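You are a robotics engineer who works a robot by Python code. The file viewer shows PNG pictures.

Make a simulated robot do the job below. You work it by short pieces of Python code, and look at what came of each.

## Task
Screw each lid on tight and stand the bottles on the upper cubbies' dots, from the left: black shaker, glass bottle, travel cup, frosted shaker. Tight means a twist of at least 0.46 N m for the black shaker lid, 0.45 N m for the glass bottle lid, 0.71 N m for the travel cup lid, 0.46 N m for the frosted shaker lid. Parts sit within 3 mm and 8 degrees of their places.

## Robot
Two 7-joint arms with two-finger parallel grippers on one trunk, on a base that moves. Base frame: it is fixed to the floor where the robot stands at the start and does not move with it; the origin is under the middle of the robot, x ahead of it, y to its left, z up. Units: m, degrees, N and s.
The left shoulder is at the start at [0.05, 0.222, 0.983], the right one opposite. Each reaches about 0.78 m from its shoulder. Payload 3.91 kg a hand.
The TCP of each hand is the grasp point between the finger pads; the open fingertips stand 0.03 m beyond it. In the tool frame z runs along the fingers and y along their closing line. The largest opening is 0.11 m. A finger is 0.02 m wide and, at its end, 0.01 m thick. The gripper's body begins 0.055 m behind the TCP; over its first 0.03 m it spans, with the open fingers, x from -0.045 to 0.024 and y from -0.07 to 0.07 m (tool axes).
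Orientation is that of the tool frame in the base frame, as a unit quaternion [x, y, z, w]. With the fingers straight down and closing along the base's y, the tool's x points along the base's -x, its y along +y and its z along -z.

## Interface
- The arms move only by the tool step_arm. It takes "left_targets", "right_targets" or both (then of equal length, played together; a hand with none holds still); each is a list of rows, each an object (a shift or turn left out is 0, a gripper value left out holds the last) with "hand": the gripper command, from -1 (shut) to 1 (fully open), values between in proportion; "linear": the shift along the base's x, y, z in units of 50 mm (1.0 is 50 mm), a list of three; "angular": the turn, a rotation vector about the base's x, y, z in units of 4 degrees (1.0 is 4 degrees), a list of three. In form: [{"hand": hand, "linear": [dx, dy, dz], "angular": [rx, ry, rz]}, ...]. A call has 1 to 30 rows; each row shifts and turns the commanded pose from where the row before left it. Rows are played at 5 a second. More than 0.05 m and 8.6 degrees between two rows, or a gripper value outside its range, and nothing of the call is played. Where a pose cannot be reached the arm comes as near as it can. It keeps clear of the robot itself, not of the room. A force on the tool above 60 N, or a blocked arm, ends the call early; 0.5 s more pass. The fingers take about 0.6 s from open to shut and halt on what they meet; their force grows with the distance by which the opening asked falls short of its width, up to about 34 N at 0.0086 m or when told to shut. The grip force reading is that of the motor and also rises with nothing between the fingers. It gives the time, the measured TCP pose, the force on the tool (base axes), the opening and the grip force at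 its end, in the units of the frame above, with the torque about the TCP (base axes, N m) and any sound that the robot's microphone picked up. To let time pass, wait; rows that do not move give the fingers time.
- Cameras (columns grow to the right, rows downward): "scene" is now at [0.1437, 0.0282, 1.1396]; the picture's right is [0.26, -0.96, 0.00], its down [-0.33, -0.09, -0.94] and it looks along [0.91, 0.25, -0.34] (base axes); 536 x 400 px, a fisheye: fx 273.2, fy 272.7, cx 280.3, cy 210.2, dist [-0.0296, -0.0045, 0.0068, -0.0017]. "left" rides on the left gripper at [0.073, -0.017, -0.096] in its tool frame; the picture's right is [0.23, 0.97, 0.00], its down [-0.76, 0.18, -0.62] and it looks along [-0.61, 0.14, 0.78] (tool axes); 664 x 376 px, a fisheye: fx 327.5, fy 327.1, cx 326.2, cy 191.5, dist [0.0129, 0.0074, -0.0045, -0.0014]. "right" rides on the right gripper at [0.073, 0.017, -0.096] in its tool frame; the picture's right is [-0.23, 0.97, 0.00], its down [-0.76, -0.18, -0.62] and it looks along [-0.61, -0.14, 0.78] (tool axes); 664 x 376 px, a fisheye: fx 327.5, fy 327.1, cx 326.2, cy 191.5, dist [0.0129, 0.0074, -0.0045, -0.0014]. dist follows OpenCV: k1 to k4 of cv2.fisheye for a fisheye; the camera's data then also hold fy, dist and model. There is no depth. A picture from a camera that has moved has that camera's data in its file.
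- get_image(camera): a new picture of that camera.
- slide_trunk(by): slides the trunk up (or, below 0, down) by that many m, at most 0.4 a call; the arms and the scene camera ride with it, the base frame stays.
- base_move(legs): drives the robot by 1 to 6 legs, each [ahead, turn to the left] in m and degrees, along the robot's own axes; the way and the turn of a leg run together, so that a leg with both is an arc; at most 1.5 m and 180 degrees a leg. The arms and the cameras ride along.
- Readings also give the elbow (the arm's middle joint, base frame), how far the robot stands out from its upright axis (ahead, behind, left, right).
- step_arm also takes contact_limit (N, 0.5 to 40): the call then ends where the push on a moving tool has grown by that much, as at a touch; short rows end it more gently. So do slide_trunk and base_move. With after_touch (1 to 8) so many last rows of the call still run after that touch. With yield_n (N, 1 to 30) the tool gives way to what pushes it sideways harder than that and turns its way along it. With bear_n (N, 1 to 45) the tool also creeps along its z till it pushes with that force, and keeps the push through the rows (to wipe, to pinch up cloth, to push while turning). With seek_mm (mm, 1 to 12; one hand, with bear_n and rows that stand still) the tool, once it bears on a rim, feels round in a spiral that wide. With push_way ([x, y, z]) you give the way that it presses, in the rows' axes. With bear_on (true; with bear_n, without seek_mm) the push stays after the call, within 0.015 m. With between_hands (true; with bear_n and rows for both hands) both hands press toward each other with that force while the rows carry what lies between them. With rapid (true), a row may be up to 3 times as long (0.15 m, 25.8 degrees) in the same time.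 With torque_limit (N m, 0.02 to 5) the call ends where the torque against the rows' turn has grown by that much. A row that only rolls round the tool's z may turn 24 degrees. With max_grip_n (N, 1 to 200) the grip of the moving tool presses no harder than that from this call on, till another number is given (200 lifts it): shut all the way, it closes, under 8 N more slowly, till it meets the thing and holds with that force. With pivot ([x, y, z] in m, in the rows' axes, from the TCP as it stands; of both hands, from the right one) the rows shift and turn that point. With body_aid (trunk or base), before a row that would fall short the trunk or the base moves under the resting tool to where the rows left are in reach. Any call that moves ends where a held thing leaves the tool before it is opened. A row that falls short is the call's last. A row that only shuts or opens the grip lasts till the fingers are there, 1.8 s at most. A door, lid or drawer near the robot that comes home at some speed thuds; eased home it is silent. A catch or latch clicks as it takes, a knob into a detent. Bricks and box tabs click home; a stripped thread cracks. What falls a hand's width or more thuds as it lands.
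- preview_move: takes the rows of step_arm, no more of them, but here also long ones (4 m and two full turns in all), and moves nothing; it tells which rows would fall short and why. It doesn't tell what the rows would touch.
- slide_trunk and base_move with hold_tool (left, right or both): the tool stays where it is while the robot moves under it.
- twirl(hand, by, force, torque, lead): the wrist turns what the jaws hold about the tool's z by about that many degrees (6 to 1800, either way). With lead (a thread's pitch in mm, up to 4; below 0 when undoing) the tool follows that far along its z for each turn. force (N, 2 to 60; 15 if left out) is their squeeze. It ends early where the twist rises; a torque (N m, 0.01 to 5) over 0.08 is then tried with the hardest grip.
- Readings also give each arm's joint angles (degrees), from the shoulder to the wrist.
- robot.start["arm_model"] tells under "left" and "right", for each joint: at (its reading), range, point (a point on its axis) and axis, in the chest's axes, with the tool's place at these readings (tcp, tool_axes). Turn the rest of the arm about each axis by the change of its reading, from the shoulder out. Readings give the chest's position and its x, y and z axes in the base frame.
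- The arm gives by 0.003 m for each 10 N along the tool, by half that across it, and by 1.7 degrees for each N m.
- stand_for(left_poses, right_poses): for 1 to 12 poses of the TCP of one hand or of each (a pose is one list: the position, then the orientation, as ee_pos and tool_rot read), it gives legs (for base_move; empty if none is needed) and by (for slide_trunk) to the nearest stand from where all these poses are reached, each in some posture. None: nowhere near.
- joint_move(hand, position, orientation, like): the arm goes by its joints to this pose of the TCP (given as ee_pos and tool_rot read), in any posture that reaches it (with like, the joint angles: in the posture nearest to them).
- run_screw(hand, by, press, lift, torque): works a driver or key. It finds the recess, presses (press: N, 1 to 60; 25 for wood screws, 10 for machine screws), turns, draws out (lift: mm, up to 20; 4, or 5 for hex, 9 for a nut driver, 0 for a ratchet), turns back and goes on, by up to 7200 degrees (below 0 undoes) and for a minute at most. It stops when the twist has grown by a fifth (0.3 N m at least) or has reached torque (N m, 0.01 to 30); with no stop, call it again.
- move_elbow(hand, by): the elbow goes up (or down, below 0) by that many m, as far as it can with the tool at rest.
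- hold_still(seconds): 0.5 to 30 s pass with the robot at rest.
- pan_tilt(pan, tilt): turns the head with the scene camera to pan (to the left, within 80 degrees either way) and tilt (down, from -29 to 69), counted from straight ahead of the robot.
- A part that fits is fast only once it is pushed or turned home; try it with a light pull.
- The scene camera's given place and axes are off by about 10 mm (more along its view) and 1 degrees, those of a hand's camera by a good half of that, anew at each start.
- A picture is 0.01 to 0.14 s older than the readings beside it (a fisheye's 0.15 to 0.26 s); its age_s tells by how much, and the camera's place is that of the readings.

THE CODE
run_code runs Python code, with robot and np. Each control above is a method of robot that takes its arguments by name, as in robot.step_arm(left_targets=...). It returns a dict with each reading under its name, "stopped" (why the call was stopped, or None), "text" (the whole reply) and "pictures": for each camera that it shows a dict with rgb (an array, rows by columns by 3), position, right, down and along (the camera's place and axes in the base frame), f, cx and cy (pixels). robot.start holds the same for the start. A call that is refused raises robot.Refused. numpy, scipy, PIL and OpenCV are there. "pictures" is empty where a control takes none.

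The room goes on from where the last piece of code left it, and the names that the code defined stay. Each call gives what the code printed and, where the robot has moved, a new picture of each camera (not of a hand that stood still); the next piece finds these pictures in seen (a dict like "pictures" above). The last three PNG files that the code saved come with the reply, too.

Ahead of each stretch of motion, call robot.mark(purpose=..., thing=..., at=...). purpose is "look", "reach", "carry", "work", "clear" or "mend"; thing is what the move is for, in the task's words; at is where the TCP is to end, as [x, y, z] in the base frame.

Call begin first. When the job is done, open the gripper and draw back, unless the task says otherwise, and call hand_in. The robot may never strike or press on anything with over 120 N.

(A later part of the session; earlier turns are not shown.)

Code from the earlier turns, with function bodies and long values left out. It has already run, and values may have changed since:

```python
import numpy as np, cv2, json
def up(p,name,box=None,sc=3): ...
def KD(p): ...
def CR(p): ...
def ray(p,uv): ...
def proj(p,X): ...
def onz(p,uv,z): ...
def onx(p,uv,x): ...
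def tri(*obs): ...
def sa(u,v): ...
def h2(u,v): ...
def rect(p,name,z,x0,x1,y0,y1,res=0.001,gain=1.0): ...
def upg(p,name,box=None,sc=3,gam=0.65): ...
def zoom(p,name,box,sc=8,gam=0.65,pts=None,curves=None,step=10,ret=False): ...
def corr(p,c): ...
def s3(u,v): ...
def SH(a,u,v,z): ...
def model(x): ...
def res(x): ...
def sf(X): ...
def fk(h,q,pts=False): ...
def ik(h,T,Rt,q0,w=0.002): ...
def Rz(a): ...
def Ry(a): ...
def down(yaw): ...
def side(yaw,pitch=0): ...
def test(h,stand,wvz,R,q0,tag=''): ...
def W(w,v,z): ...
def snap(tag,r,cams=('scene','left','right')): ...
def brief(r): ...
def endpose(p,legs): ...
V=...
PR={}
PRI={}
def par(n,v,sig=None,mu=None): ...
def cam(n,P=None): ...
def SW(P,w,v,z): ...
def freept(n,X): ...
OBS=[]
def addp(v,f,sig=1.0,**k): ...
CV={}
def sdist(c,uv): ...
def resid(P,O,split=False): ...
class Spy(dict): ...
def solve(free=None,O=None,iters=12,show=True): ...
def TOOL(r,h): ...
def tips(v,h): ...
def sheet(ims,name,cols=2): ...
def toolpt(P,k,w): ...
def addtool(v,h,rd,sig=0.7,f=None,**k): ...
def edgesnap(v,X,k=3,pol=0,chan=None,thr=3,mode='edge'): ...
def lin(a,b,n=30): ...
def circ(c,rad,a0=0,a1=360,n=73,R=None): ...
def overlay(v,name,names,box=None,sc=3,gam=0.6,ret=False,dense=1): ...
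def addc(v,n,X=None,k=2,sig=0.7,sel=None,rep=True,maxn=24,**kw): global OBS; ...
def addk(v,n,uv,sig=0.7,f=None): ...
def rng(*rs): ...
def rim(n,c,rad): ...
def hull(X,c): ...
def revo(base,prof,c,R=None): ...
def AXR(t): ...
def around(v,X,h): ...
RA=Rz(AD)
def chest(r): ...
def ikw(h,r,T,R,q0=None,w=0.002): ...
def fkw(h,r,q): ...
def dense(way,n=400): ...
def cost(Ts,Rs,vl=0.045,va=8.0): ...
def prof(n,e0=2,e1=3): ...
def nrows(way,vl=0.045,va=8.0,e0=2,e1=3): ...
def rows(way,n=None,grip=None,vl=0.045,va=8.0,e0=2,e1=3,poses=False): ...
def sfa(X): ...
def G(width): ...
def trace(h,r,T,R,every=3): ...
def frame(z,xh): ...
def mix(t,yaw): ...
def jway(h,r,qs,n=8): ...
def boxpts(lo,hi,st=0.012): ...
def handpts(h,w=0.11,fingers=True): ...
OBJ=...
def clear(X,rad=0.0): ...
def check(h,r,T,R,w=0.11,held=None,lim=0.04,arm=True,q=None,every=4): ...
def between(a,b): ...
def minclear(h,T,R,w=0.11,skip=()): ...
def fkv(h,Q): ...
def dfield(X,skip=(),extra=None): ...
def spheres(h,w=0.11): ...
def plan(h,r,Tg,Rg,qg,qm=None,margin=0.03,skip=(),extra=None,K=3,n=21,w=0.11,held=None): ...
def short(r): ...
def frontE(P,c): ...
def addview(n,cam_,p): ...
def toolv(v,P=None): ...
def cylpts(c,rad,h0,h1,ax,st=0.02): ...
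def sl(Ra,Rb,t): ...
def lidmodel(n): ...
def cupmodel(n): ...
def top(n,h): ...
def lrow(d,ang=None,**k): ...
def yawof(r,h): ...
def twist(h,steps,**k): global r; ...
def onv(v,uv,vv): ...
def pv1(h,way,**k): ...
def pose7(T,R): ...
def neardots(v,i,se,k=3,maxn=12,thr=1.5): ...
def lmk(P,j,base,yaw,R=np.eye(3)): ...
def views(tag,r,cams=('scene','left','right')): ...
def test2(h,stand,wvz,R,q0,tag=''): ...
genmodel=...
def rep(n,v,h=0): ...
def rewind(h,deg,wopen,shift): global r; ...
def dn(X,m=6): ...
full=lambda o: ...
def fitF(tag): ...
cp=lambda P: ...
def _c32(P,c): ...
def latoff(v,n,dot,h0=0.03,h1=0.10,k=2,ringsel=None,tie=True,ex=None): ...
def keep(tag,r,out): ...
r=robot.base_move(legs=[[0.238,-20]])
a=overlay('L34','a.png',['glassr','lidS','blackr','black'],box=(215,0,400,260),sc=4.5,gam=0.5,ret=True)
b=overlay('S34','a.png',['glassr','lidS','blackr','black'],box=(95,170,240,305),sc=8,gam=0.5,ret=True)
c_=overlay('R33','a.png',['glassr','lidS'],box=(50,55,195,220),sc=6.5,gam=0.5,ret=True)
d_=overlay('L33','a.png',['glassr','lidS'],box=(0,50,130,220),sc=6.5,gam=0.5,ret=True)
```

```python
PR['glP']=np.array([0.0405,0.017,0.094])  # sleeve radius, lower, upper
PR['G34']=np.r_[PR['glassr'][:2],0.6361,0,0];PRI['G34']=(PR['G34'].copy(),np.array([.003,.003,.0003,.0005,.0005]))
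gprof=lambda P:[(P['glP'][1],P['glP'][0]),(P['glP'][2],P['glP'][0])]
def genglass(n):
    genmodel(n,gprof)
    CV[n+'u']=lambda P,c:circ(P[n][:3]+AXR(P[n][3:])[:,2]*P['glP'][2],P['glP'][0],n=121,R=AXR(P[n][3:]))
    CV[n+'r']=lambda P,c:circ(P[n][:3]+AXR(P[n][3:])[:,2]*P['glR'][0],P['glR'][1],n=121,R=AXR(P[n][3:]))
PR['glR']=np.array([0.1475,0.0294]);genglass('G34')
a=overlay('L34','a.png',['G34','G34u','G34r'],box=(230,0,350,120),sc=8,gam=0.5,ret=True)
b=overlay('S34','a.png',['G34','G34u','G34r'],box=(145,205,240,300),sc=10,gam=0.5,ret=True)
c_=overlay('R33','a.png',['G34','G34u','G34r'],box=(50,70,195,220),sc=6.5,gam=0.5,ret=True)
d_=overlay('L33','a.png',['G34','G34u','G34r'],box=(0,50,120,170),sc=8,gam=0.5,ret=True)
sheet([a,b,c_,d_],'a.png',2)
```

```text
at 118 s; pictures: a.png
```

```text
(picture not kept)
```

View /workdir/runs/start0/a.png

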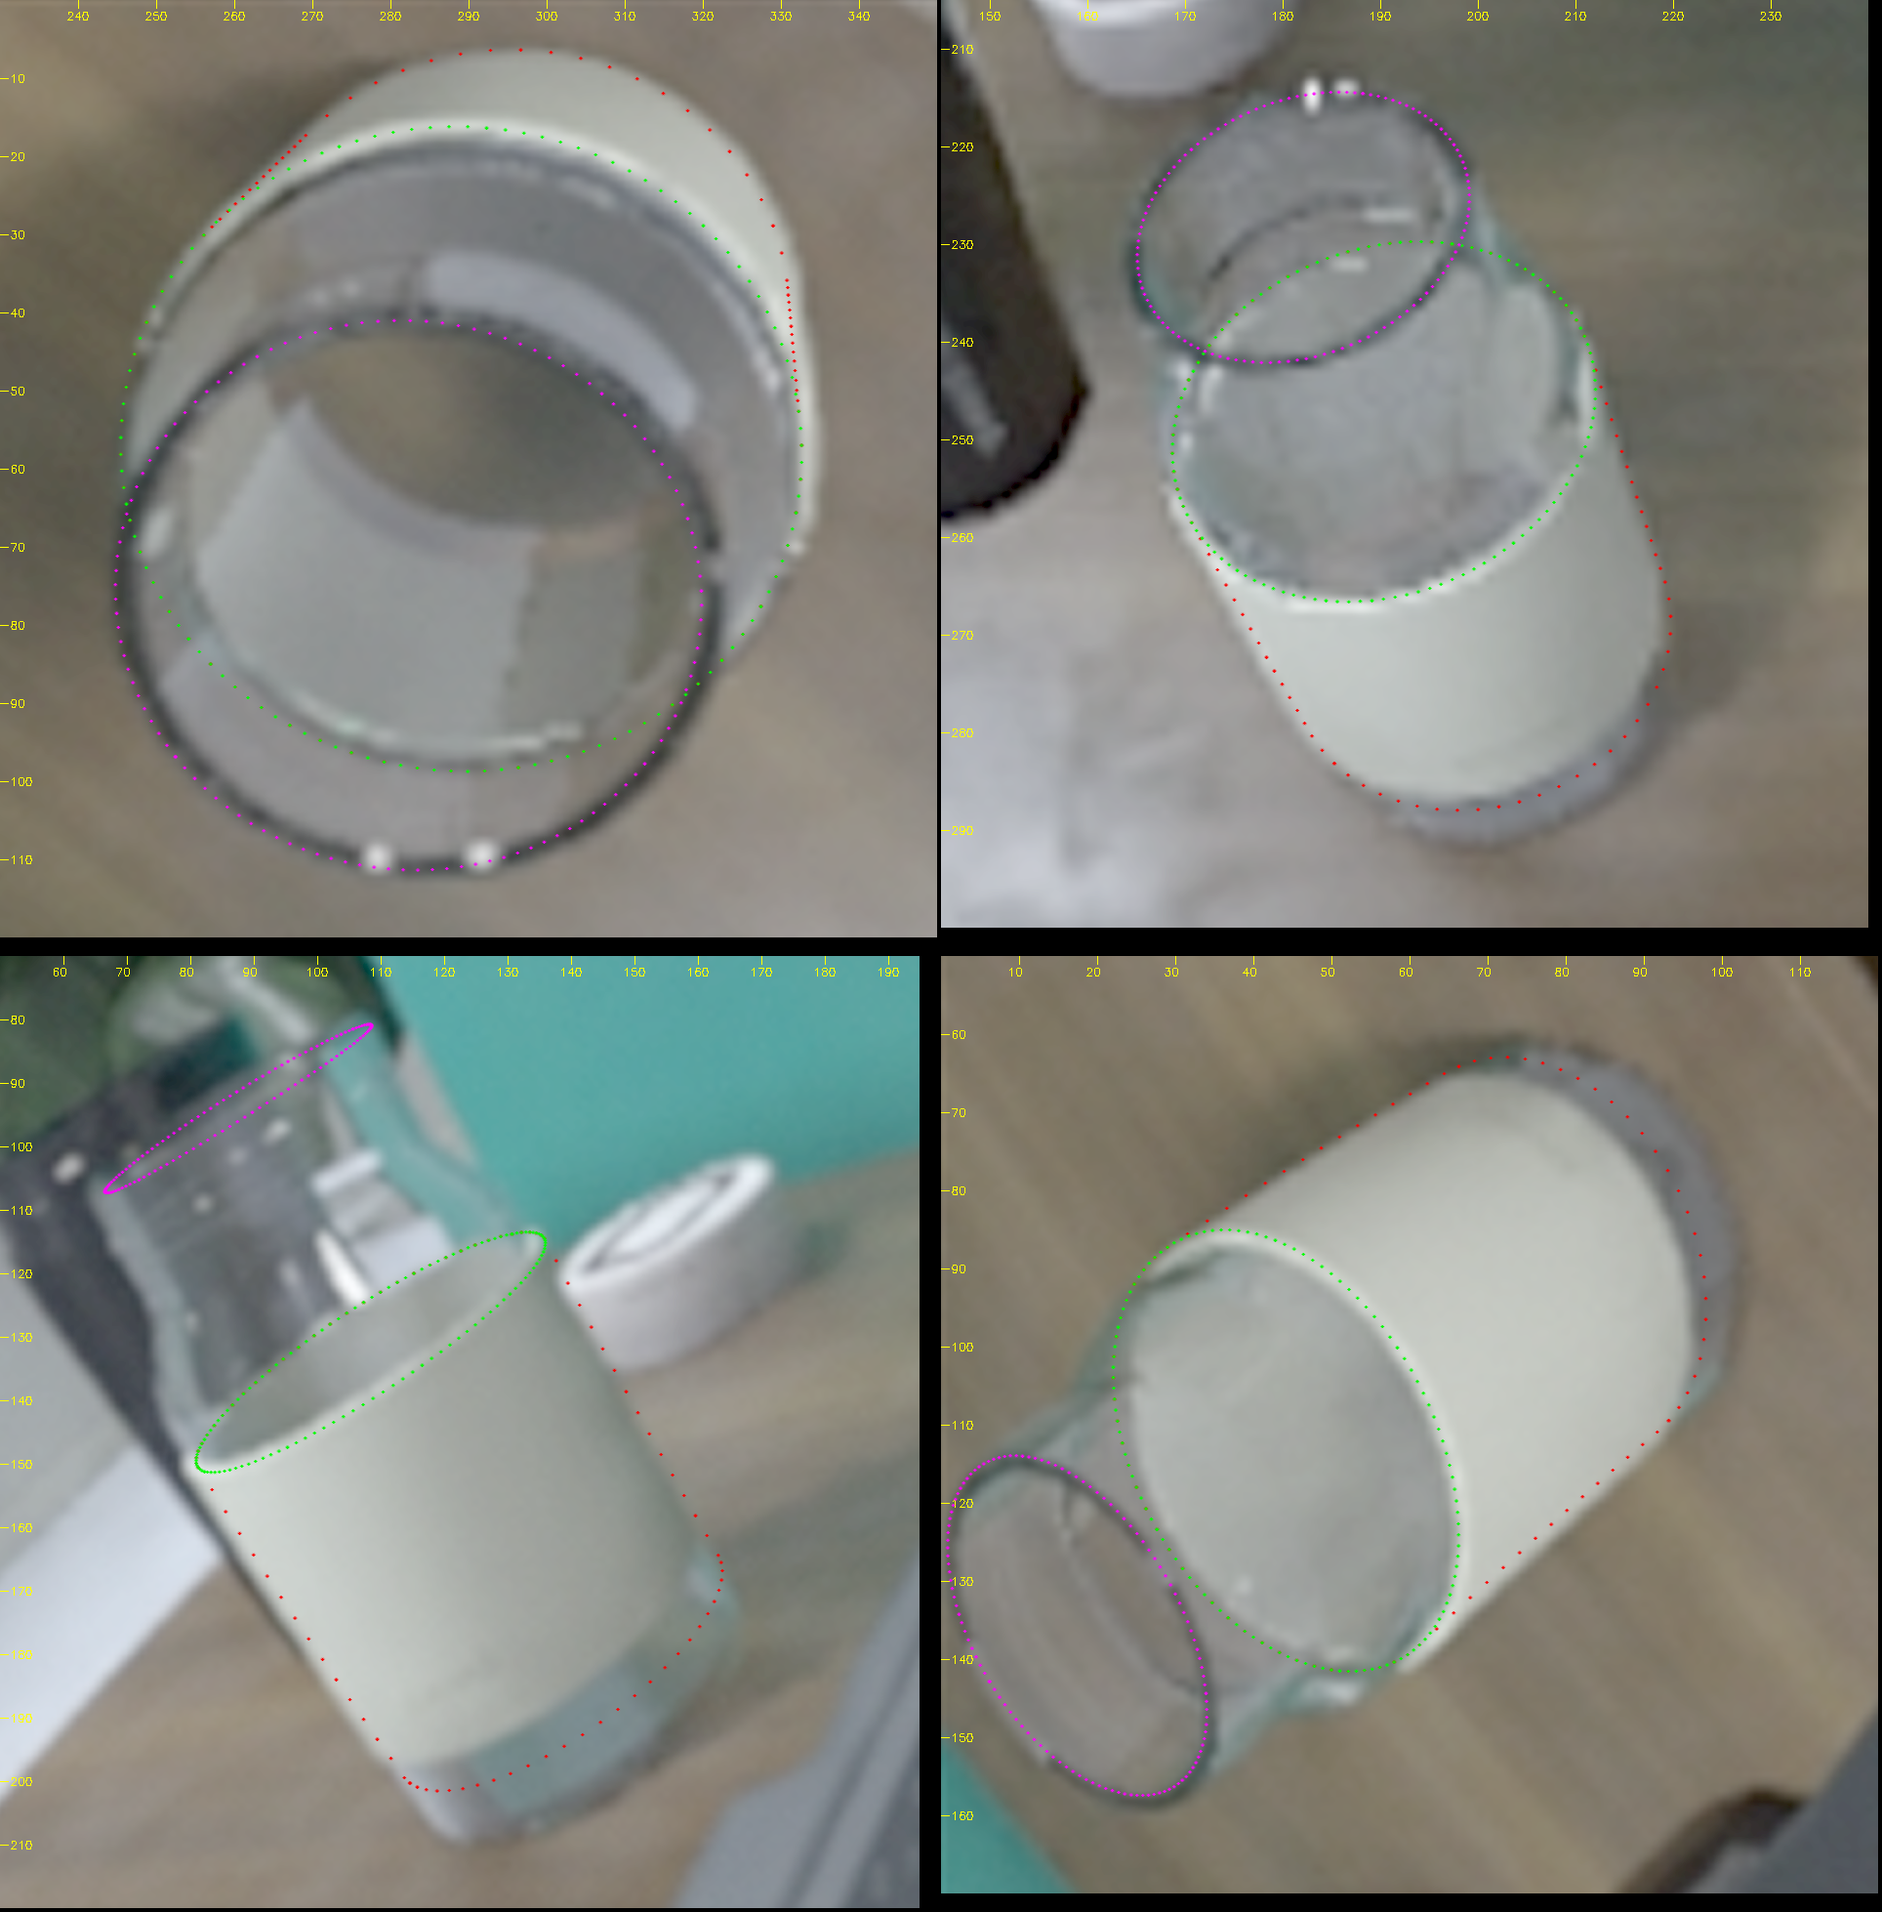

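```python
PR['glP'][1]=0.022
for v in('L34','S34','R33','L33','S33','S29'):
    X=dn(CV['G34'](PR,cam(v)),3);X=X[X[:,2]<0.6361+0.085]
    # keep order: split at the gap
    j=np.argmax(np.linalg.norm(np.diff(np.r_[X,X[:1]],axis=0),axis=1));X=np.roll(X,-j-1,0)
    n1=addc(v,'G34',X=X,k=2.5,maxn=24,sel=(lambda x,y:~((x>135)&(y<135))) if v=='R33' else None)
    n2=addc(v,'G34r',k=2,mode='dark',thr=1.5,maxn=20) if v in('L34','S34','L33') else 0
    print(v,n1,n2)
for v in('L34','S34'): print(addc(v,'lidS',k=2,maxn=24),addc(v,'black',k=2,maxn=24,sel=(lambda x,y:(x>112)|(y>218)) if v=='S34' else None))
print(addc('R33','lidS',k=2,maxn=20,sel=lambda x,y:(x>148)|(y<118)),addc('R34','lidB',k=3,maxn=20,sel=lambda x,y:y>178),addc('R33','lidB',k=3,maxn=20,sel=lambda x,y:y>78))
solve(['G34','glP','glR','lidS','lidB','blackr','blackP','v_L34','v_S34','v_R33','v_L33','v_S33','v_R34'],show=['G34','glP','glR','lidS','lidB','blackr','blackP','v_L34','v_S34','v_R33','v_R34'])
print(sfa(PR['G34'][:3]),sfa(np.r_[PR['lidS'][:2],0]))
```

```text
L34 24 20
S34 24 20
R33 24 0
L33 24 20
S33 24 0
S29 24 0
24 24
24 24
20 20 20
blackr [0.556  0.6555 0.7905 0.0408] +- [0.2 0.2 0.3 0.2]
blackP [0.0311 0.0417 0.1337 0.04   0.11  ] +- [ 0.2  0.2  2.5 10.   3. ]
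lidB [0.7577 0.1515 0.0455 0.0229 0.0449] +- [0.2 0.1 0.2 0.4 0.2]
lidS [0.6963 0.6609 0.0352 0.0314] +- [0.3 0.3 0.2 0.5]
v_R33 [-0.0016  0.0016  0.0019  0.0003  0.0003  0.0007] +- [1.1 1.  1.  0.5 0.5 0.4]
v_S34 [ 0.0002  0.0011  0.0005  0.0001 -0.0001 -0.0001] +- [1.1 0.9 1.5 0.5 0.5 0.6]
v_L34 [-0.0005 -0.0011 -0.0019 -0.0002  0.0001 -0.    ] +- [1.1 1.  1.4 0.4 0.4 0.5]
v_R34 [ 0.0022  0.001   0.0004  0.0003 -0.0008  0.0002] +- [1.4 1.4 1.8 0.4 0.4 0.6]
glP [0.0417 0.0085 3.7119] +- [  0.2   1.9 236.1]
G34 [0.5169 0.5055 0.6361 0.0001 0.0001] +- [0.4 0.3 0.3 0.5 0.5]
glR [0.1477 0.0294] +- [0.9 0.1]
rms 1.02 970
[0.0711 0.3723 0.6361] [0.2815 0.4821 0.    ]
at 118 s; pictures: none, as the robot has not moved
```

```python
PR['glP']=np.array([0.041,0.022,0.094]);PRI['glP']=(PR['glP'].copy(),np.array([.002,.004,.0003]));PRI['glR']=(np.array([0.1475,0.0294]),np.array([.002,.001]))
solve(['G34','glP','glR','v_L34','v_S34','v_R33','v_L33','v_S33'],show=['G34','glP','glR'])
g=sfa(PR['G34'][:3]);ls=sfa(np.r_[PR['lidS'][:2],0]);print(g,ls)
OBJ['glass']=(PR['G34'][:2].copy(),0.0415,0.636,0.785);OBJ['lidS']=(PR['lidS'][:2].copy(),0.0355,0.636,0.668);OBJ['black']=(PR['blackr'][:2].copy(),0.042,0.636,0.791)
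qL=np.array(r['left_joint angles'])
for yaw in (30,60,90,115):
    q,e=ikw('left',r,W(ls[0],ls[1],0.669),RA@down(yaw));print('lid',yaw,q.round(0),round(e,1))
    q,e=ikw('left',r,W(g[0],g[1],0.805),RA@down(yaw),[100,50,-88,110,95,-98,100+yaw-30],w=0.01);print('cap',yaw,q.round(0),round(e,1))
for yaw in (30,45,60,75,90,105,120):
    R=RA@down(yaw);X=W(ls[0],ls[1],0.669)+handpts('left',0.095)@R.T;print(yaw,{k:round(float(v),3) for k,v in clear(X).items() if v<0.05})
```

```text
glP [0.041 0.024 0.094] +- [0.1 0.5 0.3]
G34 [ 0.5171  0.5055  0.6361  0.     -0.    ] +- [0.3 0.3 0.3 0.5 0.5]
glR [0.1475 0.0294] +- [0.6 0.1]
rms 0.76 340
[0.0712 0.3723 0.6361] [0.2815 0.4821 0.    ]
lid 30 [ 76.  26. -87.  40.  84. -78.  48.] 0.0
cap 30 [ 92.  46. -90. 114.  92. -90. 103.] 0.0
lid 60 [ 76.  26. -87.  40.  84. -78.  78.] 0.0
cap 60 [ 92.  46. -90. 114.  92. -90. 133.] 0.0
lid 90 [ 76.  26. -87.  40.  84. -78. 108.] 0.0
cap 90 [ 92.  46. -90. 114.  92. -90. 163.] 0.0
lid 115 [ 76.  26. -87.  40.  84. -78. 133.] 0.0
cap 115 [ 136.   25. -147.  113.  126.  -51.  172.] 6.8
30 {'black': 0.043, 'lidS': 0.012, 'top': 0.004, 'wall': 0.025}
45 {'black': 0.029, 'lidS': 0.012, 'top': 0.004, 'wall': 0.017}
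60 {'black': 0.024, 'lidS': 0.012, 'top': 0.004, 'wall': 0.015}
75 {'black': 0.028, 'lidS': 0.012, 'top': 0.004, 'wall': 0.019}
90 {'black': 0.026, 'lidS': 0.012, 'top': 0.004, 'wall': 0.028}
105 {'black': 0.016, 'lidS': 0.012, 'top': 0.004, 'wall': 0.025}
120 {'black': 0.017, 'lidS': 0.012, 'top': 0.004, 'wall': 0.013}
at 118 s; pictures: none, as the robot has not moved
```

```python
TL,RL=TOOL(r,'left');TR,RR=TOOL(r,'right')
lidT=np.r_[PR['lidS'][:2],0.6361+0.0335];R90=RA@down(90)
wayL=[(TL,RL),(W(0.19,0.44,0.885),RA@down(68)),(W(0.272,0.478,0.80),RA@down(88)),(lidT+[0,0,0.06],R90),(lidT,R90)]
yw=50;Rs_=RA@side(yw);gT=np.r_[PR['G34'][:2],0.6361+0.064]-Rs_[:,2]*0.010
wayR=[(TR,RR),(W(0.035,0.12,0.72),RA@side(20)),(W(0.015,0.255,0.704),RA@side(45)),(gT-Rs_[:,2]*0.055,Rs_),(gT,Rs_)]
n=max(nrows(wayL,e1=4),nrows(wayR,e1=4));print(n)
rl,T1,R1=rows(wayL,n,G(0.096),e1=4,poses=True);rr,T2,R2=rows(wayR,n,1,e1=4,poses=True)
a=check('left',r,T1,R1,0.096);b=check('right',r,T2,R2,0.11);between(a,b)
print(robot.preview_move(left_targets=rl,right_targets=rr)['text'])
for i in range(n+1):
    X=T2[i]+handpts('right')@R2[i].as_matrix().T;print(i,sfa(T2[i]).round(3),round(float(clear(X)['glass']),3),end=' | ')
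```

```text
14
0 [0.046 0.386 0.932] [ 106.   48.  -82.  115.  109. -103.  106.] e0 elb [-0.05  0.65  1.05]
4 [0.135 0.418 0.911] [ 102.   46.  -85.   96.  100. -103.  110.] e0 elb [-0.04  0.64  1.03]
8 [0.255 0.47  0.832] [ 93.  36. -88.  61.  90. -95. 112.] e0 elb [-0.   0.6  1. ]
12 [0.282 0.482 0.695] [ 79.  28. -89.  43.  86. -80. 110.] e0 elb [0.01 0.56 0.93]
14 [0.282 0.482 0.67 ] [ 77.  26. -89.  40.  86. -78. 108.] e0 elb [0.01 0.55 0.92]
left {('hand', 'black'): (0.02, 8), ('hand', 'lidS'): (0.012, 12), ('hand', 'top'): (0.004, 14), ('hand', 'wall'): (0.028, 11)}
0 [ 0.061 -0.058  0.743] [ 42.  65. -96. 125. -53. -81. -65.] e0 elb [-0.23 -0.25  0.88]
4 [0.044 0.062 0.727] [  41.   56. -100.  125.  -63.  -70.  -68.] e0 elb [-0.21 -0.23  0.84]
8 [0.017 0.219 0.707] [  45.   39. -106.  117.  -69.  -52.  -68.] e0 elb [-0.15 -0.17  0.81]
12 [0.047 0.348 0.7  ] [  49.   17. -105.   99.  -63.  -42.  -65.] e0 elb [-0.1  -0.07  0.79]
14 [0.065 0.365 0.7  ] [  51.   14. -104.   94.  -63.  -40.  -64.] e0 elb [-0.09 -0.05  0.8 ]
right {('hand', 'glass'): (0.01, 12), ('hand', 'top'): (0.02, 14)}
hands apart (0.137, 14)
every row is in reach
0 [ 0.061 -0.058  0.743] 0.312 | 1 [ 0.059 -0.044  0.741] 0.301 | 2 [ 0.055 -0.018  0.738] 0.28 | 3 [0.049 0.022 0.733] 0.24 | 4 [0.044 0.062 0.727] 0.2 | 5 [0.038 0.102 0.722] 0.159 | 6 [0.031 0.141 0.717] 0.122 | 7 [0.024 0.18  0.712] 0.091 | 8 [0.017 0.219 0.707] 0.068 | 9 [0.015 0.258 0.704] 0.05 | 10 [0.022 0.298 0.701] 0.031 | 11 [0.032 0.329 0.7  ] 0.019 | 12 [0.047 0.348 0.7  ] 0.01 | 13 [0.059 0.359 0.7  ] 0.012 | 14 [0.065 0.365 0.7  ] 0.014 |
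at 118 s; pictures: scene
```

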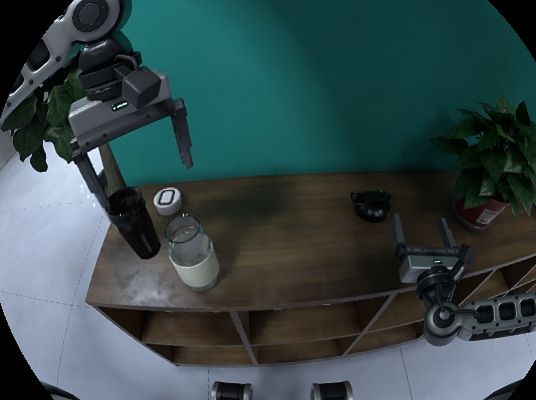

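```python
wayL=[(TL,RL),(W(0.19,0.43,0.895),RA@down(70)),(W(0.274,0.475,0.825),RA@down(89)),(lidT+[0,0,0.075],R90),(lidT,R90)]
wayR=[(TR,RR),(W(0.028,0.12,0.72),RA@side(22)),(W(0.006,0.25,0.704),RA@side(46)),(gT-Rs_[:,2]*0.068,Rs_),(gT-Rs_[:,2]*0.034,Rs_),(gT,Rs_)]
n=max(nrows(wayL,e1=4),nrows(wayR,e1=4))+1;print(n)
rl,T1,R1=rows(wayL,n,G(0.096),e1=4,poses=True);rr,T2,R2=rows(wayR,n,1,e1=4,poses=True)
a=check('left',r,T1,R1,0.096,every=20);b=check('right',r,T2,R2,0.11,every=20);between(a,b)
print(robot.preview_move(left_targets=rl,right_targets=rr)['text'])
print([round(float(clear(x)['black']),3) for x in a]);print([round(float(clear(x)['glass']),3) for x in b])
```

```text
16
0 [0.046 0.386 0.932] [ 106.   48.  -82.  115.  109. -103.  106.] e0 elb [-0.05  0.65  1.05]
16 [0.282 0.482 0.67 ] [ 77.  26. -89.  40.  86. -78. 108.] e0 elb [0.01 0.55 0.92]
left {('hand', 'black'): (0.026, 16), ('hand', 'lidS'): (0.012, 14), ('hand', 'top'): (0.004, 16), ('hand', 'wall'): (0.028, 12)}
0 [ 0.061 -0.058  0.743] [ 42.  65. -96. 125. -53. -81. -65.] e0 elb [-0.23 -0.25  0.88]
16 [0.065 0.365 0.7  ] [  50.   14. -103.   94.  -63.  -40.  -64.] e0 elb [-0.09 -0.05  0.79]
right {('hand', 'glass'): (0.014, 16), ('hand', 'top'): (0.02, 16)}
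hands apart (0.137, 16)
every row is in reach
[0.146, 0.143, 0.135, 0.123, 0.109, 0.096, 0.083, 0.07, 0.053, 0.038, 0.034, 0.034, 0.028, 0.026, 0.026, 0.026, 0.026]
[0.312, 0.304, 0.287, 0.255, 0.221, 0.187, 0.155, 0.125, 0.1, 0.081, 0.066, 0.048, 0.032, 0.017, 0.014, 0.014, 0.014]
at 118 s; pictures: scene
```

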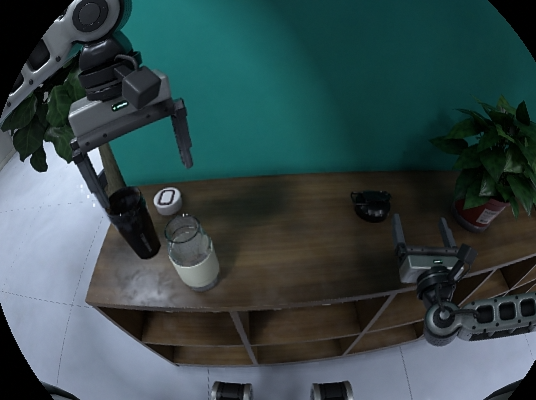

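```python
robot.mark(purpose='reach',thing='glass bottle lid and glass bottle',at=[float(a) for a in lidT])
r=robot.step_arm(left_targets=rl,right_targets=rr);short(r);views(35,r)
a=overlay('L35','a.png',['lidS'],box=(150,40,560,330),sc=2.6,gam=0.6,ret=True)
b=overlay('R35','a.png',['G34','G34u','G34r'],box=(100,0,520,330),sc=2.6,gam=0.6,ret=True)
sheet([a,b],'a.png',2)
for h,v,X in(('left','L35',np.r_[PR['lidS'][:2],0.6361]),('right','R35',PR['G34'][:3])):
    T,R=toolv(v);print(h,R.T@(X-T))
```

```text
t 121.9 stopped: None
left [0.2826 0.4797 0.6702] z [ 0.001 -0.004 -1.   ] x [-0.001 -1.     0.004] w 0.0961 g 0.0 F [0.1, 0.4, 0.2] M [0.0, -0.02, -0.02] 
   q [77.9, 26.2, -93.2, 39.6, 89.8, -76.1, 108.5] elb [0.011 0.551 0.928]
right [0.0647 0.3662 0.6985] z [0.646 0.763 0.001] x [-0.001 -0.     1.   ] w 0.1099 g 0.0 F [-0.1, 0.4, 0.2] M [-0.02, -0.02, -0.01] 
   q [48.5, 13.6, -102.3, 93.4, -63.8, -38.9, -64.3] elb [-0.091 -0.053  0.793]
  >> left joints allow a turn about the tool's z of: [280.0, -60.0]
  >> right joints allow a turn about the tool's z of: [360.0, -140.0]
left [-0.     -0.0005  0.0345]
right [-0.0644  0.0026  0.0079]
at 122 s; pictures: scene, right, left
```

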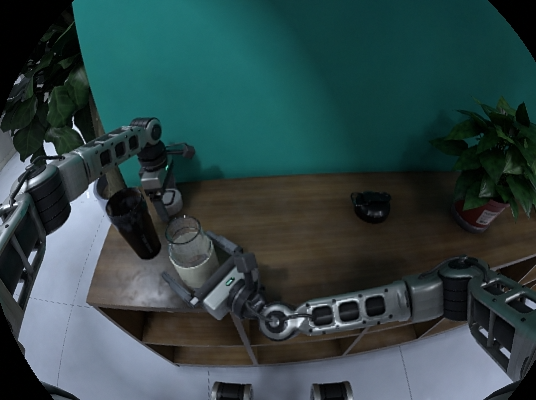

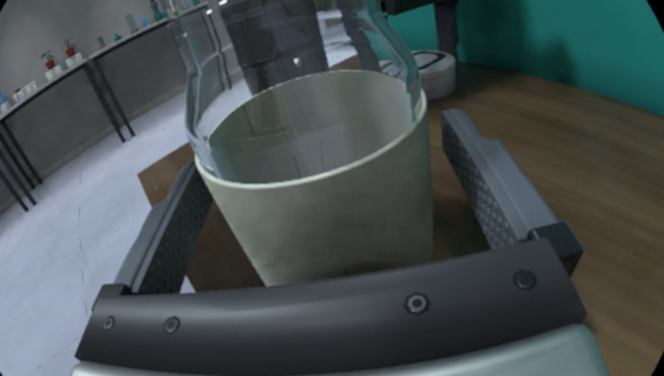

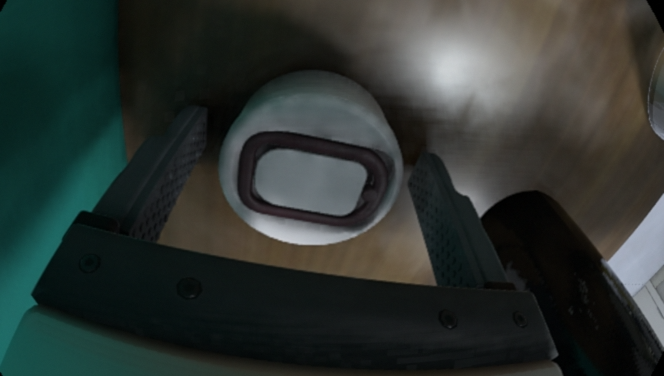

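```python
print(addc('L35','lidS',k=5,maxn=30))
print(addc('R35','G34',X=dn(CV['G34'](PR,cam('R35')),6),k=6,maxn=24,sel=lambda x,y:((x<290)&(y>200)&(y<275))|((x>410)&(y>130)&(y<250))))
PR['glU']=np.array([0.094,0.040]);PRI['glU']=(PR['glU'].copy(),np.array([.002,.001]))
def genglass(n):
    genmodel(n,gprof)
    CV[n+'u']=lambda P,c:circ(P[n][:3]+AXR(P[n][3:])[:,2]*P['glU'][0],P['glU'][1],n=181,R=AXR(P[n][3:]))
    CV[n+'r']=lambda P,c:circ(P[n][:3]+AXR(P[n][3:])[:,2]*P['glR'][0],P['glR'][1],n=121,R=AXR(P[n][3:]))
genglass('G34')
print(addc('R35','G34u',k=6,mode='bright',thr=2,maxn=30,sel=lambda x,y:(y>165-(x-200)*0.27)&(x>215)&(x<420)|((x>260)&(x<375)&(y<110))))
print(addc('S35','G34r',k=2,mode='dark',thr=1.5,maxn=20))
solve(['lidS','G34','glP','glU','v_L35','v_R35','v_S35'],show=['lidS','G34','glP','glU','v_L35','v_R35'])
for h,v,X in(('left','L35',np.r_[PR['lidS'][:2],0.6361]),('right','R35',PR['G34'][:3])):
    T,R=toolv(v);print(h,R.T@(X-T))
a=overlay('L35','a.png',['lidS'],box=(150,40,500,330),sc=2.6,gam=0.6,ret=True)
b=overlay('R35','a.png',['G34','G34u','G34r'],box=(140,0,480,300),sc=2.6,gam=0.6,ret=True)
sheet([a,b],'a.png',2)
```

```text
30
24
30
20
lidS [0.6965 0.6612 0.0353 0.0308] +- [0.2 0.2 0.2 0.4]
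glP [0.041 0.024 0.094] +- [0.1 0.3 0.3]
G34 [ 0.5171  0.5055  0.6361 -0.      0.0001] +- [0.2 0.1 0.2 0.5 0.5]
v_L35 [ 0.001   0.     -0.0001  0.0002 -0.0006 -0.0004] +- [1.7 1.7 1.8 0.3 0.3 0.4]
v_R35 [ 0.0007 -0.0001 -0.0006 -0.0002  0.0002 -0.    ] +- [1.6 1.5 1.5 0.3 0.5 0.4]
glU [0.0946 0.0397] +- [0.6 0.2]
rms 0.79 520
left [-0.0012 -0.0008  0.0344]
right [-0.0644  0.0028  0.0079]
at 122 s; pictures: a.png
```

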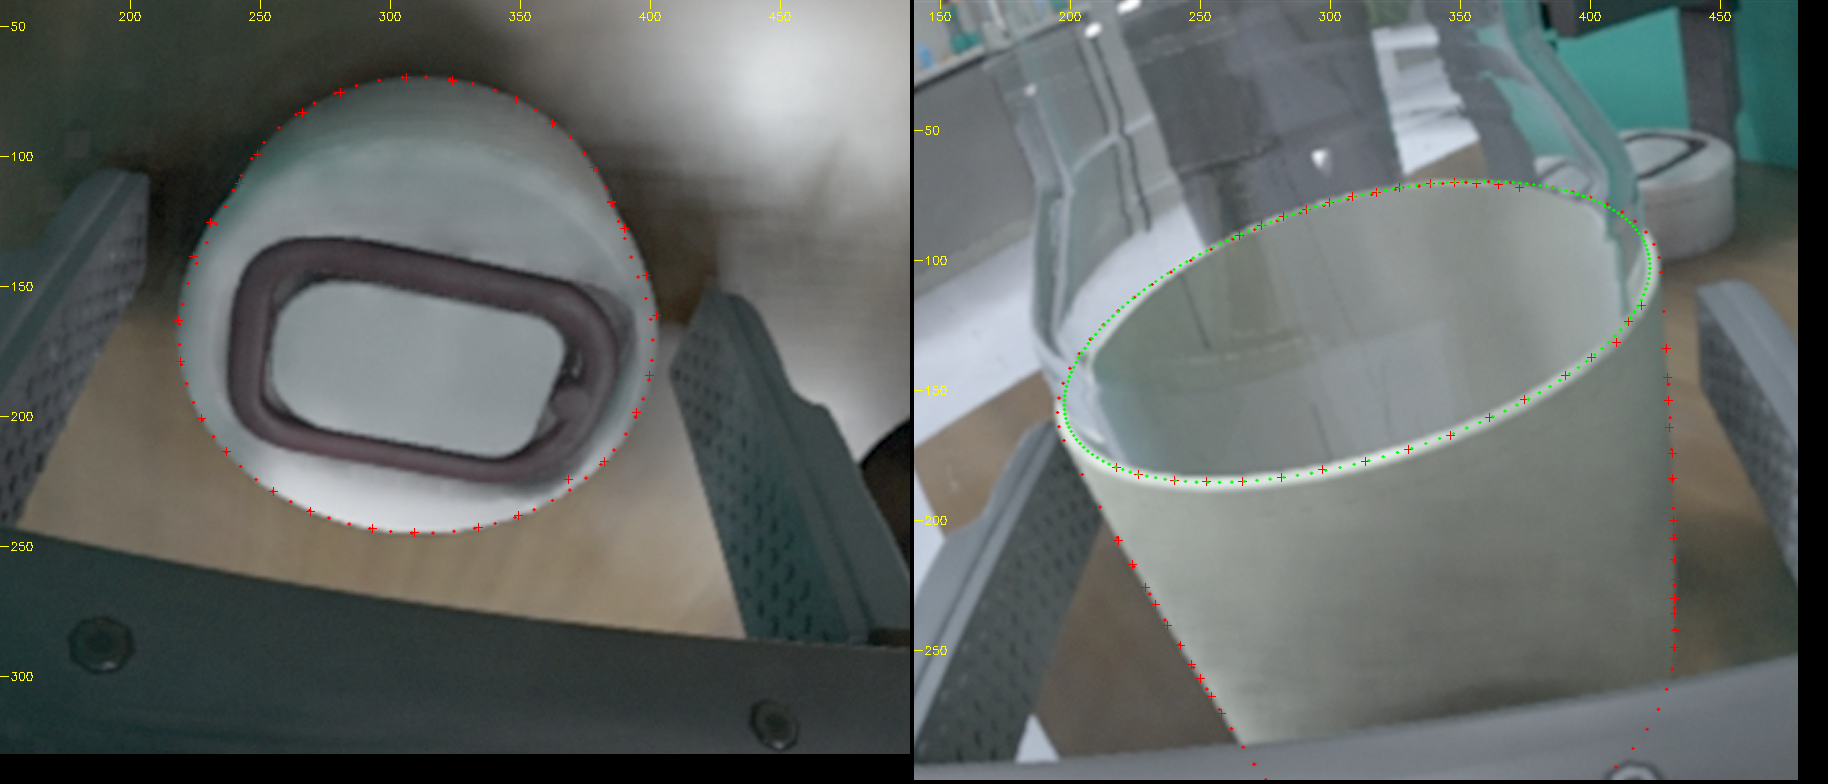

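```python
RL=TOOL(r,'left')[1];RR=TOOL(r,'right')[1]
r=robot.step_arm(left_targets=[lrow(RL@[-0.0012,-0.0008,0.0012],hand=G(0.086)),{'hand':-1},{'hand':-1}],right_targets=[lrow(RR@[0,0.0028,-0.0015],hand=G(0.100)),{'hand':-1},{'hand':-1}]);short(r);views(36,r)
```

```text
t 123.2 stopped: None
left [0.2836 0.4816 0.6692] z [ 0.001 -0.004 -1.   ] x [-0.001 -1.     0.004] w 0.0701 g 34.3 F [0.1, 0.6, -0.2] M [0.05, 0.0, 0.0] 
   q [77.6, 25.7, -93.0, 38.5, 89.9, -76.0, 107.8] elb [0.012 0.55  0.93 ]
right [0.0669 0.3644 0.6992] z [ 0.645  0.764 -0.001] x [-0.     0.001  1.   ] w 0.0805 g 34.2 F [0.3, 1.6, 0.1] M [-0.02, 0.02, -0.03] 
   q [48.7, 14.2, -102.2, 93.6, -64.2, -38.6, -63.9] elb [-0.092 -0.052  0.793]
  >> left joints allow a turn about the tool's z of: [280.0, -60.0]
  >> right joints allow a turn about the tool's z of: [360.0, -140.0]
at 123 s; pictures: scene, right, left
```

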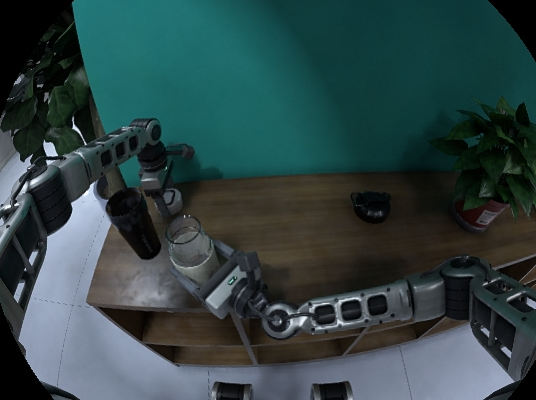

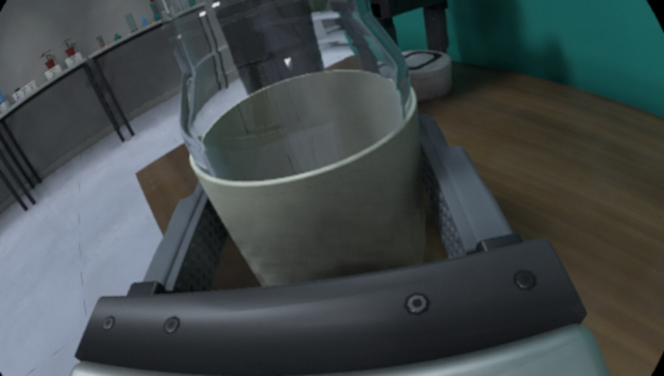

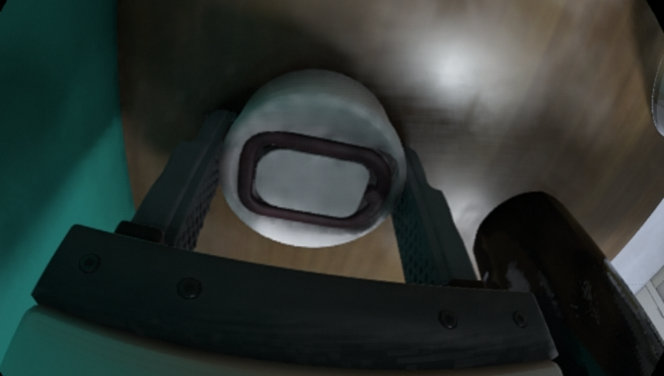

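```python
sprof=lambda P:[(0,P['lidS'][2]),(P['lidS'][3],P['lidS'][2])]
def fitS(tag,inS,extra=None):
    v,n='L%s'%tag,'s%s'%tag
    Tv,Rv=toolv(v);ax=-Rv[:,2];PR[n]=np.r_[Tv+Rv@inS,-ax[1],ax[0]];PRI[n]=(PR[n].copy(),np.array([.003,.003,.003,.02,.02]));genmodel(n,sprof)
    print(addc(v,n,k=4,maxn=30,sel=lambda x,y:(y<110)|(y>200)|((x>380)&(y<135))|((x<235)&(y>175))))
    return n
def fitG(tag,base,fixz=True):
    v,n='R%s'%tag,'G%s'%tag
    PR[n]=np.array(base,float).copy();PRI[n]=(PR[n].copy(),np.array([.003,.003,.0003 if fixz else .002,.004 if fixz else .02,.004 if fixz else .02]));genglass(n)
    print(addc(v,n,X=dn(CV[n](PR,cam(v)),6),k=4,maxn=24,sel=lambda x,y:((x<290)&(y>235)&(y<278))|((x>410)&(y>200)&(y<255))),
      addc(v,n+'u',k=4,mode='bright',thr=2,maxn=30,sel=lambda x,y:(y>165-(x-200)*0.27)&(x>210)&(x<410)|((x>260)&(x<365)&(y<110))))
    return n
fitS(36,np.array([0,0,0.0333]));PRI['s36'][0][2:]=[0.6361,0,0];PRI['s36'][1][2:]=[.0005,.003,.003]
fitG(36,PR['G34']);addc('S36','G36r',k=2,mode='dark',thr=1.5,maxn=20)
solve(['s36','G36'],show=['s36','G36']);rep('s36','L36',0.031);rep('G36','R36',0.1475)
Tv,Rv=toolv('L36');inS=Rv.T@(PR['s36'][:3]-Tv)
TL,RL=TOOL(r,'left');print('toolv - reading',(Tv-TL).round(4))
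rim=top('G36',0.1475);Tg=rim+[0,0,0.014]-R90@inS
way=[(TL,RL),(TL+[0,0,0.045],RL),(W(0.262,0.445,0.785),R90),(W(0.165,0.392,0.845),R90),(Tg+[0,0,0.012]+RA@[0.012,0.002,0],R90),(Tg,R90)]
rl,T1,R1=rows(way,poses=True,vl=0.04);print(len(rl))
heldS=cylpts(inS,0.0355,0,0.031,[0,0,-1],0.01)
sv=OBJ.pop('lidS')
a=check('left',r,T1,R1,0.07,heldS,every=5);print([round(float(clear(x)['black']),3) for x in a]);print([round(float(clear(T1[i]+heldS@R1[i].as_matrix().T)['glass']),3) for i in range(len(T1))])
print(robot.preview_move(left_targets=rl)['text'])
```

```text
30
24 30
s36 [ 0.696   0.6618  0.6359 -0.0005 -0.    ] +- [0.1 0.1 0.2 3.  3. ]
G36 [ 0.5172  0.5051  0.635  -0.0013  0.0022] +- [0.1 0.2 0.1 1.3 1.5]
rms 0.96 104
s36 base [0.2815 0.483  0.6359] top [0.2815 0.483  0.6669] tilt deg [0. 0.] in tool [-0.0004 -0.0001  0.0326] [ 0.005 -0.    -1.   ]
G36 base [0.0712 0.3719 0.635 ] top [0.0716 0.372  0.7825] tilt deg [0.1 0. ] in tool [-0.0641 -0.0002  0.0095] [1.    0.002 0.002]
toolv - reading [-0.0025  0.0006 -0.0007]
12
0 [0.284 0.482 0.669] [ 78.  26. -93.  39.  90. -76. 108.] e0 elb [0.01 0.55 0.93]
5 [0.25  0.434 0.8  ] [ 91.  33. -92.  64.  92. -89. 126.] e0 elb [0.   0.59 0.99]
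10 [0.094 0.376 0.842] [ 97.  45. -90. 109.  96. -93. 159.] e0 elb [-0.03  0.64  1.02]
12 [0.071 0.372 0.829] [ 96.  46. -91. 114.  95. -92. 163.] e0 elb [-0.03  0.64  1.01]
left {('hand', 'black'): (0.025, 3), ('hand', 'glass'): (0.014, 12), ('hand', 'top'): (0.004, 0), ('hand', 'wall'): (0.026, 0), ('held', 'glass'): (0.012, 12), ('held', 'top'): (0.001, 0)}
[0.028, 0.028, 0.028, 0.025, 0.04, 0.045, 0.047, 0.057, 0.073, 0.08, 0.084, 0.088, 0.089]
[0.163, 0.163, 0.163, 0.155, 0.137, 0.113, 0.083, 0.054, 0.03, 0.027, 0.025, 0.019, 0.012]
every row is in reach
at 123 s; pictures: scene
```

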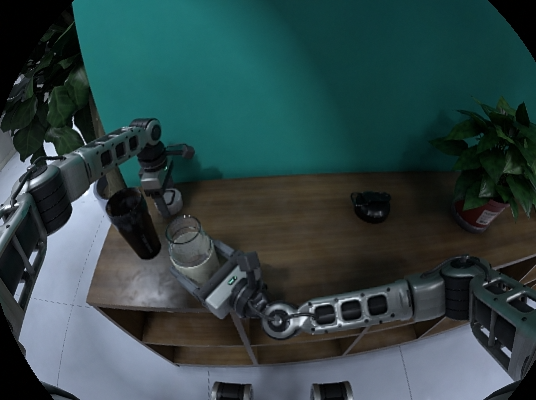

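```python
robot.mark(purpose='carry',thing='glass bottle lid',at=[float(a) for a in Tg-[0,0,0.027]])
r=robot.step_arm(left_targets=rl);short(r);views(37,r)
fitS(37,inS);fitG(37,PR['G36']);PRI['G37'][0][2]=0.6355
a=overlay('L37','a.png',['s37','G37r','G37u'],box=(170,30,470,290),sc=3,gam=0.6,ret=True)
b=overlay('S37','a.png',['s37','G37r','G37u'],box=(135,175,235,285),sc=8,gam=0.6,ret=True)
sheet([a,b],'a.png',2)
```

```text
t 126.1 stopped: None
left [0.071  0.3721 0.8298] z [-0.004  0.005 -1.   ] x [-0.002 -1.    -0.005] w 0.0701 g 34.1 F [-0.1, -0.4, -0.7] M [0.03, -0.01, 0.0] 
   q [96.0, 45.7, -90.4, 114.1, 95.6, -92.3, 163.2] elb [-0.033  0.641  1.004]
right [0.067  0.3643 0.6992] z [ 0.643  0.766 -0.001] x [-0.     0.001  1.   ] w 0.0805 g 34.2 F [0.6, 0.0, -0.2] M [0.01, -0.02, -0.03] 
   q [49.9, 14.1, -103.2, 94.3, -63.1, -39.5, -64.0] elb [-0.088 -0.053  0.793]
  >> left joints allow a turn about the tool's z of: [330.0, -10.0]
30
24 30
at 126 s; pictures: scene, left, a.png
```

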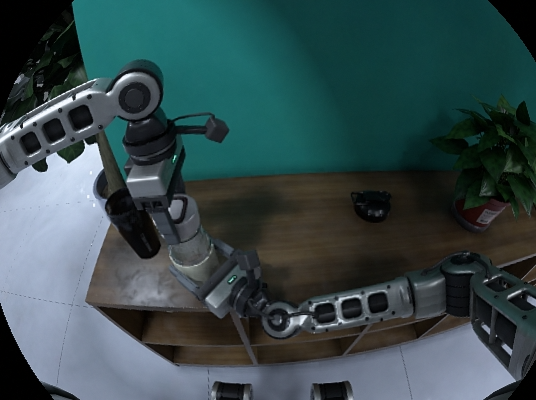

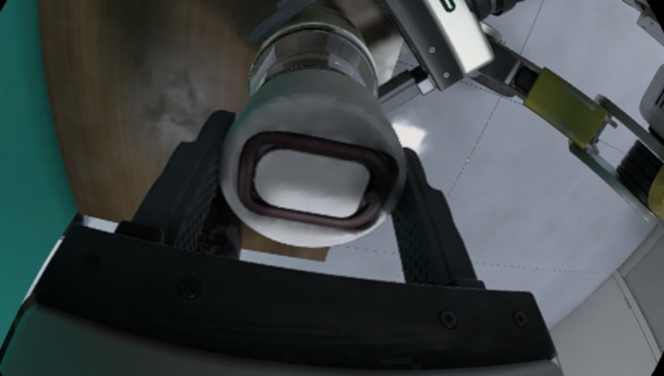

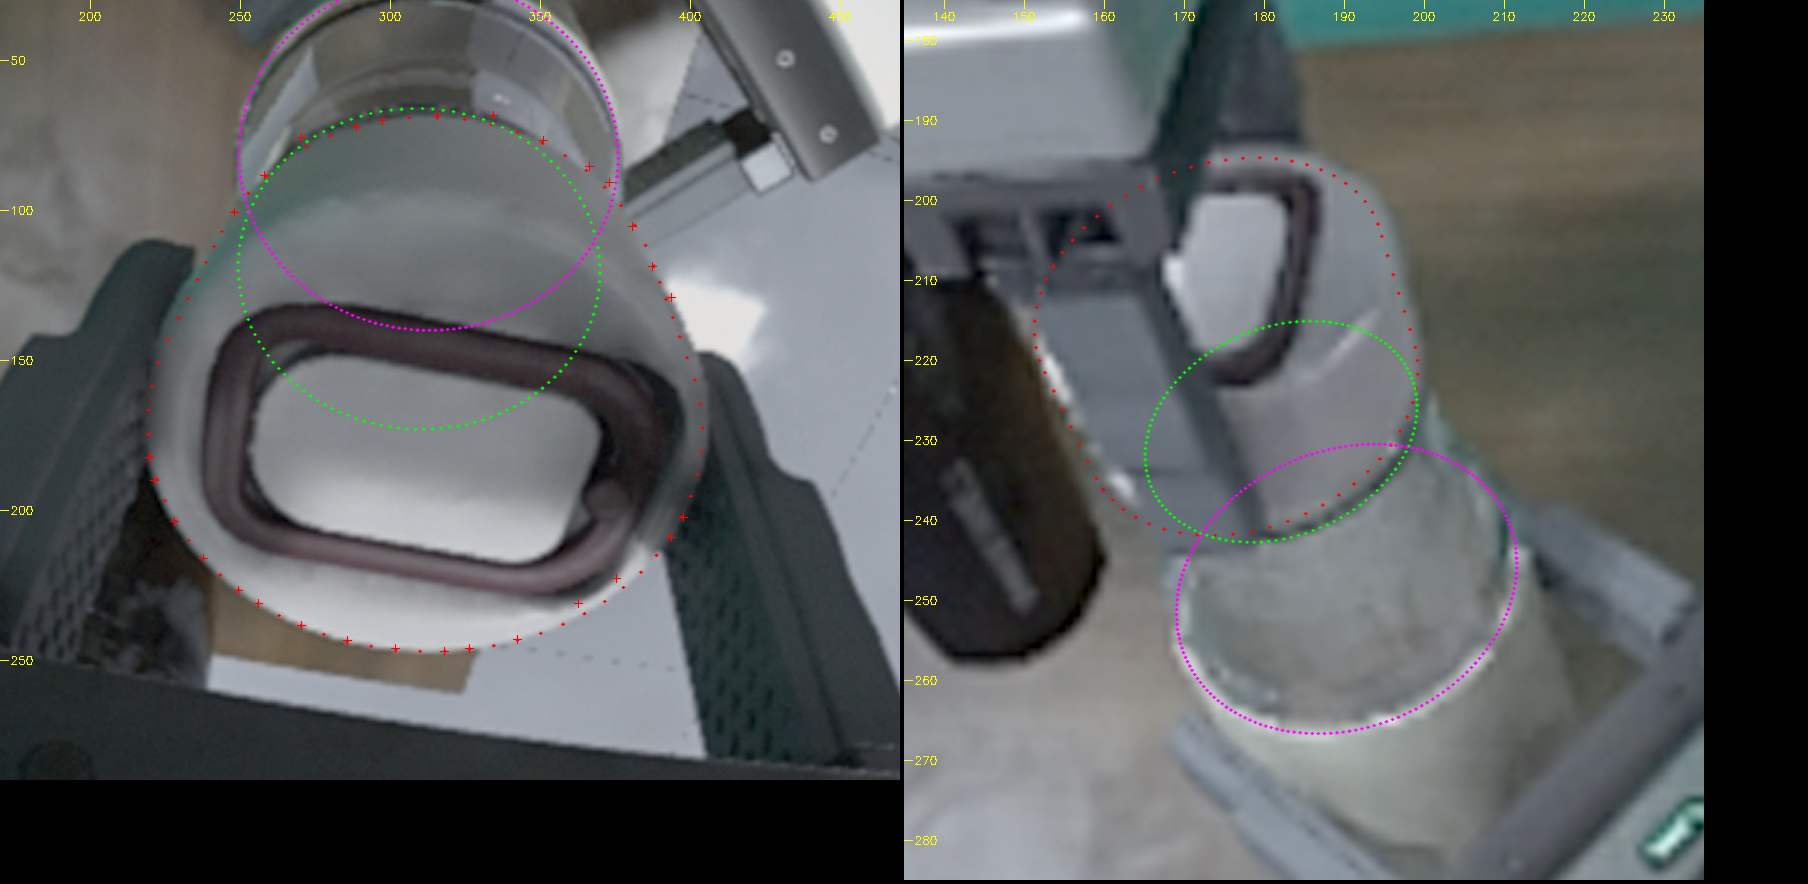

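```python
print(addc('L37','G37u',k=3,mode='bright',thr=1.5,maxn=24,sel=lambda x,y:(y<78)),
 addc('L37','G37',k=3,maxn=16,sel=lambda x,y:(y<30)&(x>285)),
 addc('L37','G37r',k=2,mode='dark',thr=1,maxn=10,sel=lambda x,y:(y<75)),
 addc('S37','G37u',k=2,mode='bright',thr=1.5,maxn=16,sel=lambda x,y:(y>252)),
 addc('S37','G37r',k=1.5,mode='dark',thr=1,maxn=8,sel=lambda x,y:(y>233)&(x>182)),
 addc('S37','s37',k=2,maxn=14,sel=lambda x,y:(x>178)&(y<222)),
 addc('S37','lidB',k=2,maxn=14,sel=lambda x,y:y>207),addc('S37','black',k=2,maxn=14,sel=lambda x,y:(y>232)))
OBS[:]=[o for o in OBS if not(o[0]=='L37' and o[2]=='s37')]
addc('L37','s37',k=3,maxn=24,sel=lambda x,y:((y>190)&(x<345))|((x>376)&(y<130))|((y<105)&(x<250)))
Tv,Rv=toolv('L37');ax=Rv@[0.005,0,-1];PRI['s37']=(np.r_[Tv+Rv@inS,-ax[1],ax[0]],np.array([.0007,.0007,.0007,.004,.004]))
solve(['s37','G37','v_L37','v_S37','v_R37'],show=['s37','G37','v_L37','v_S37','v_R37']);rep('s37','L37',0.031);rep('G37','R37',0.1475)
off=top('G37',0.1475)-PR['s37'][:3];print('rim - lid',(RA.T@off).round(4))
a=overlay('L37','a.png',['s37','G37r','G37u','G37'],box=(220,0,420,140),sc=5.5,gam=0.6,ret=True)
b=overlay('S37','a.png',['s37','G37r','G37u'],box=(135,175,235,285),sc=8,gam=0.6,ret=True)
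sheet([a,b],'a.png',2)
```

```text
24 12 10 16 8 14 14 14
v_S37 [-0.0003  0.0005 -0.0009 -0.0002  0.0003 -0.0001] +- [1.  0.9 1.2 0.5 0.5 0.5]
v_L37 [-0.0003  0.0003  0.0004 -0.0002 -0.0001  0.0002] +- [1.4 1.6 1.7 0.4 0.4 0.4]
v_R37 [ 0.      0.0002 -0.0004 -0.0001 -0.0002 -0.0008] +- [1.5 1.6 1.7 0.4 0.3 0.4]
s37 [0.5148 0.5066 0.7964 0.0086 0.0071] +- [0.3 0.3 0.4 3.9 4. ]
G37 [0.5171 0.5051 0.6354 0.0007 0.0017] +- [0.4 0.4 0.3 1.6 1.9]
rms 0.9 190
s37 base [0.0693 0.3738 0.7964] top [0.0694 0.3735 0.8274] tilt deg [ 0.3 -0.6] in tool [ 0.0003 -0.0005  0.0321] [ 0.006  0.001 -1.   ]
G37 base [0.0711 0.3719 0.6354] top [0.0713 0.3717 0.7829] tilt deg [ 0.1 -0.1] in tool [-0.0644 -0.0004  0.01  ] [1.    0.003 0.   ]
rim - lid [ 0.0021 -0.0021 -0.0135]
at 126 s; pictures: none, as the robot has not moved
```

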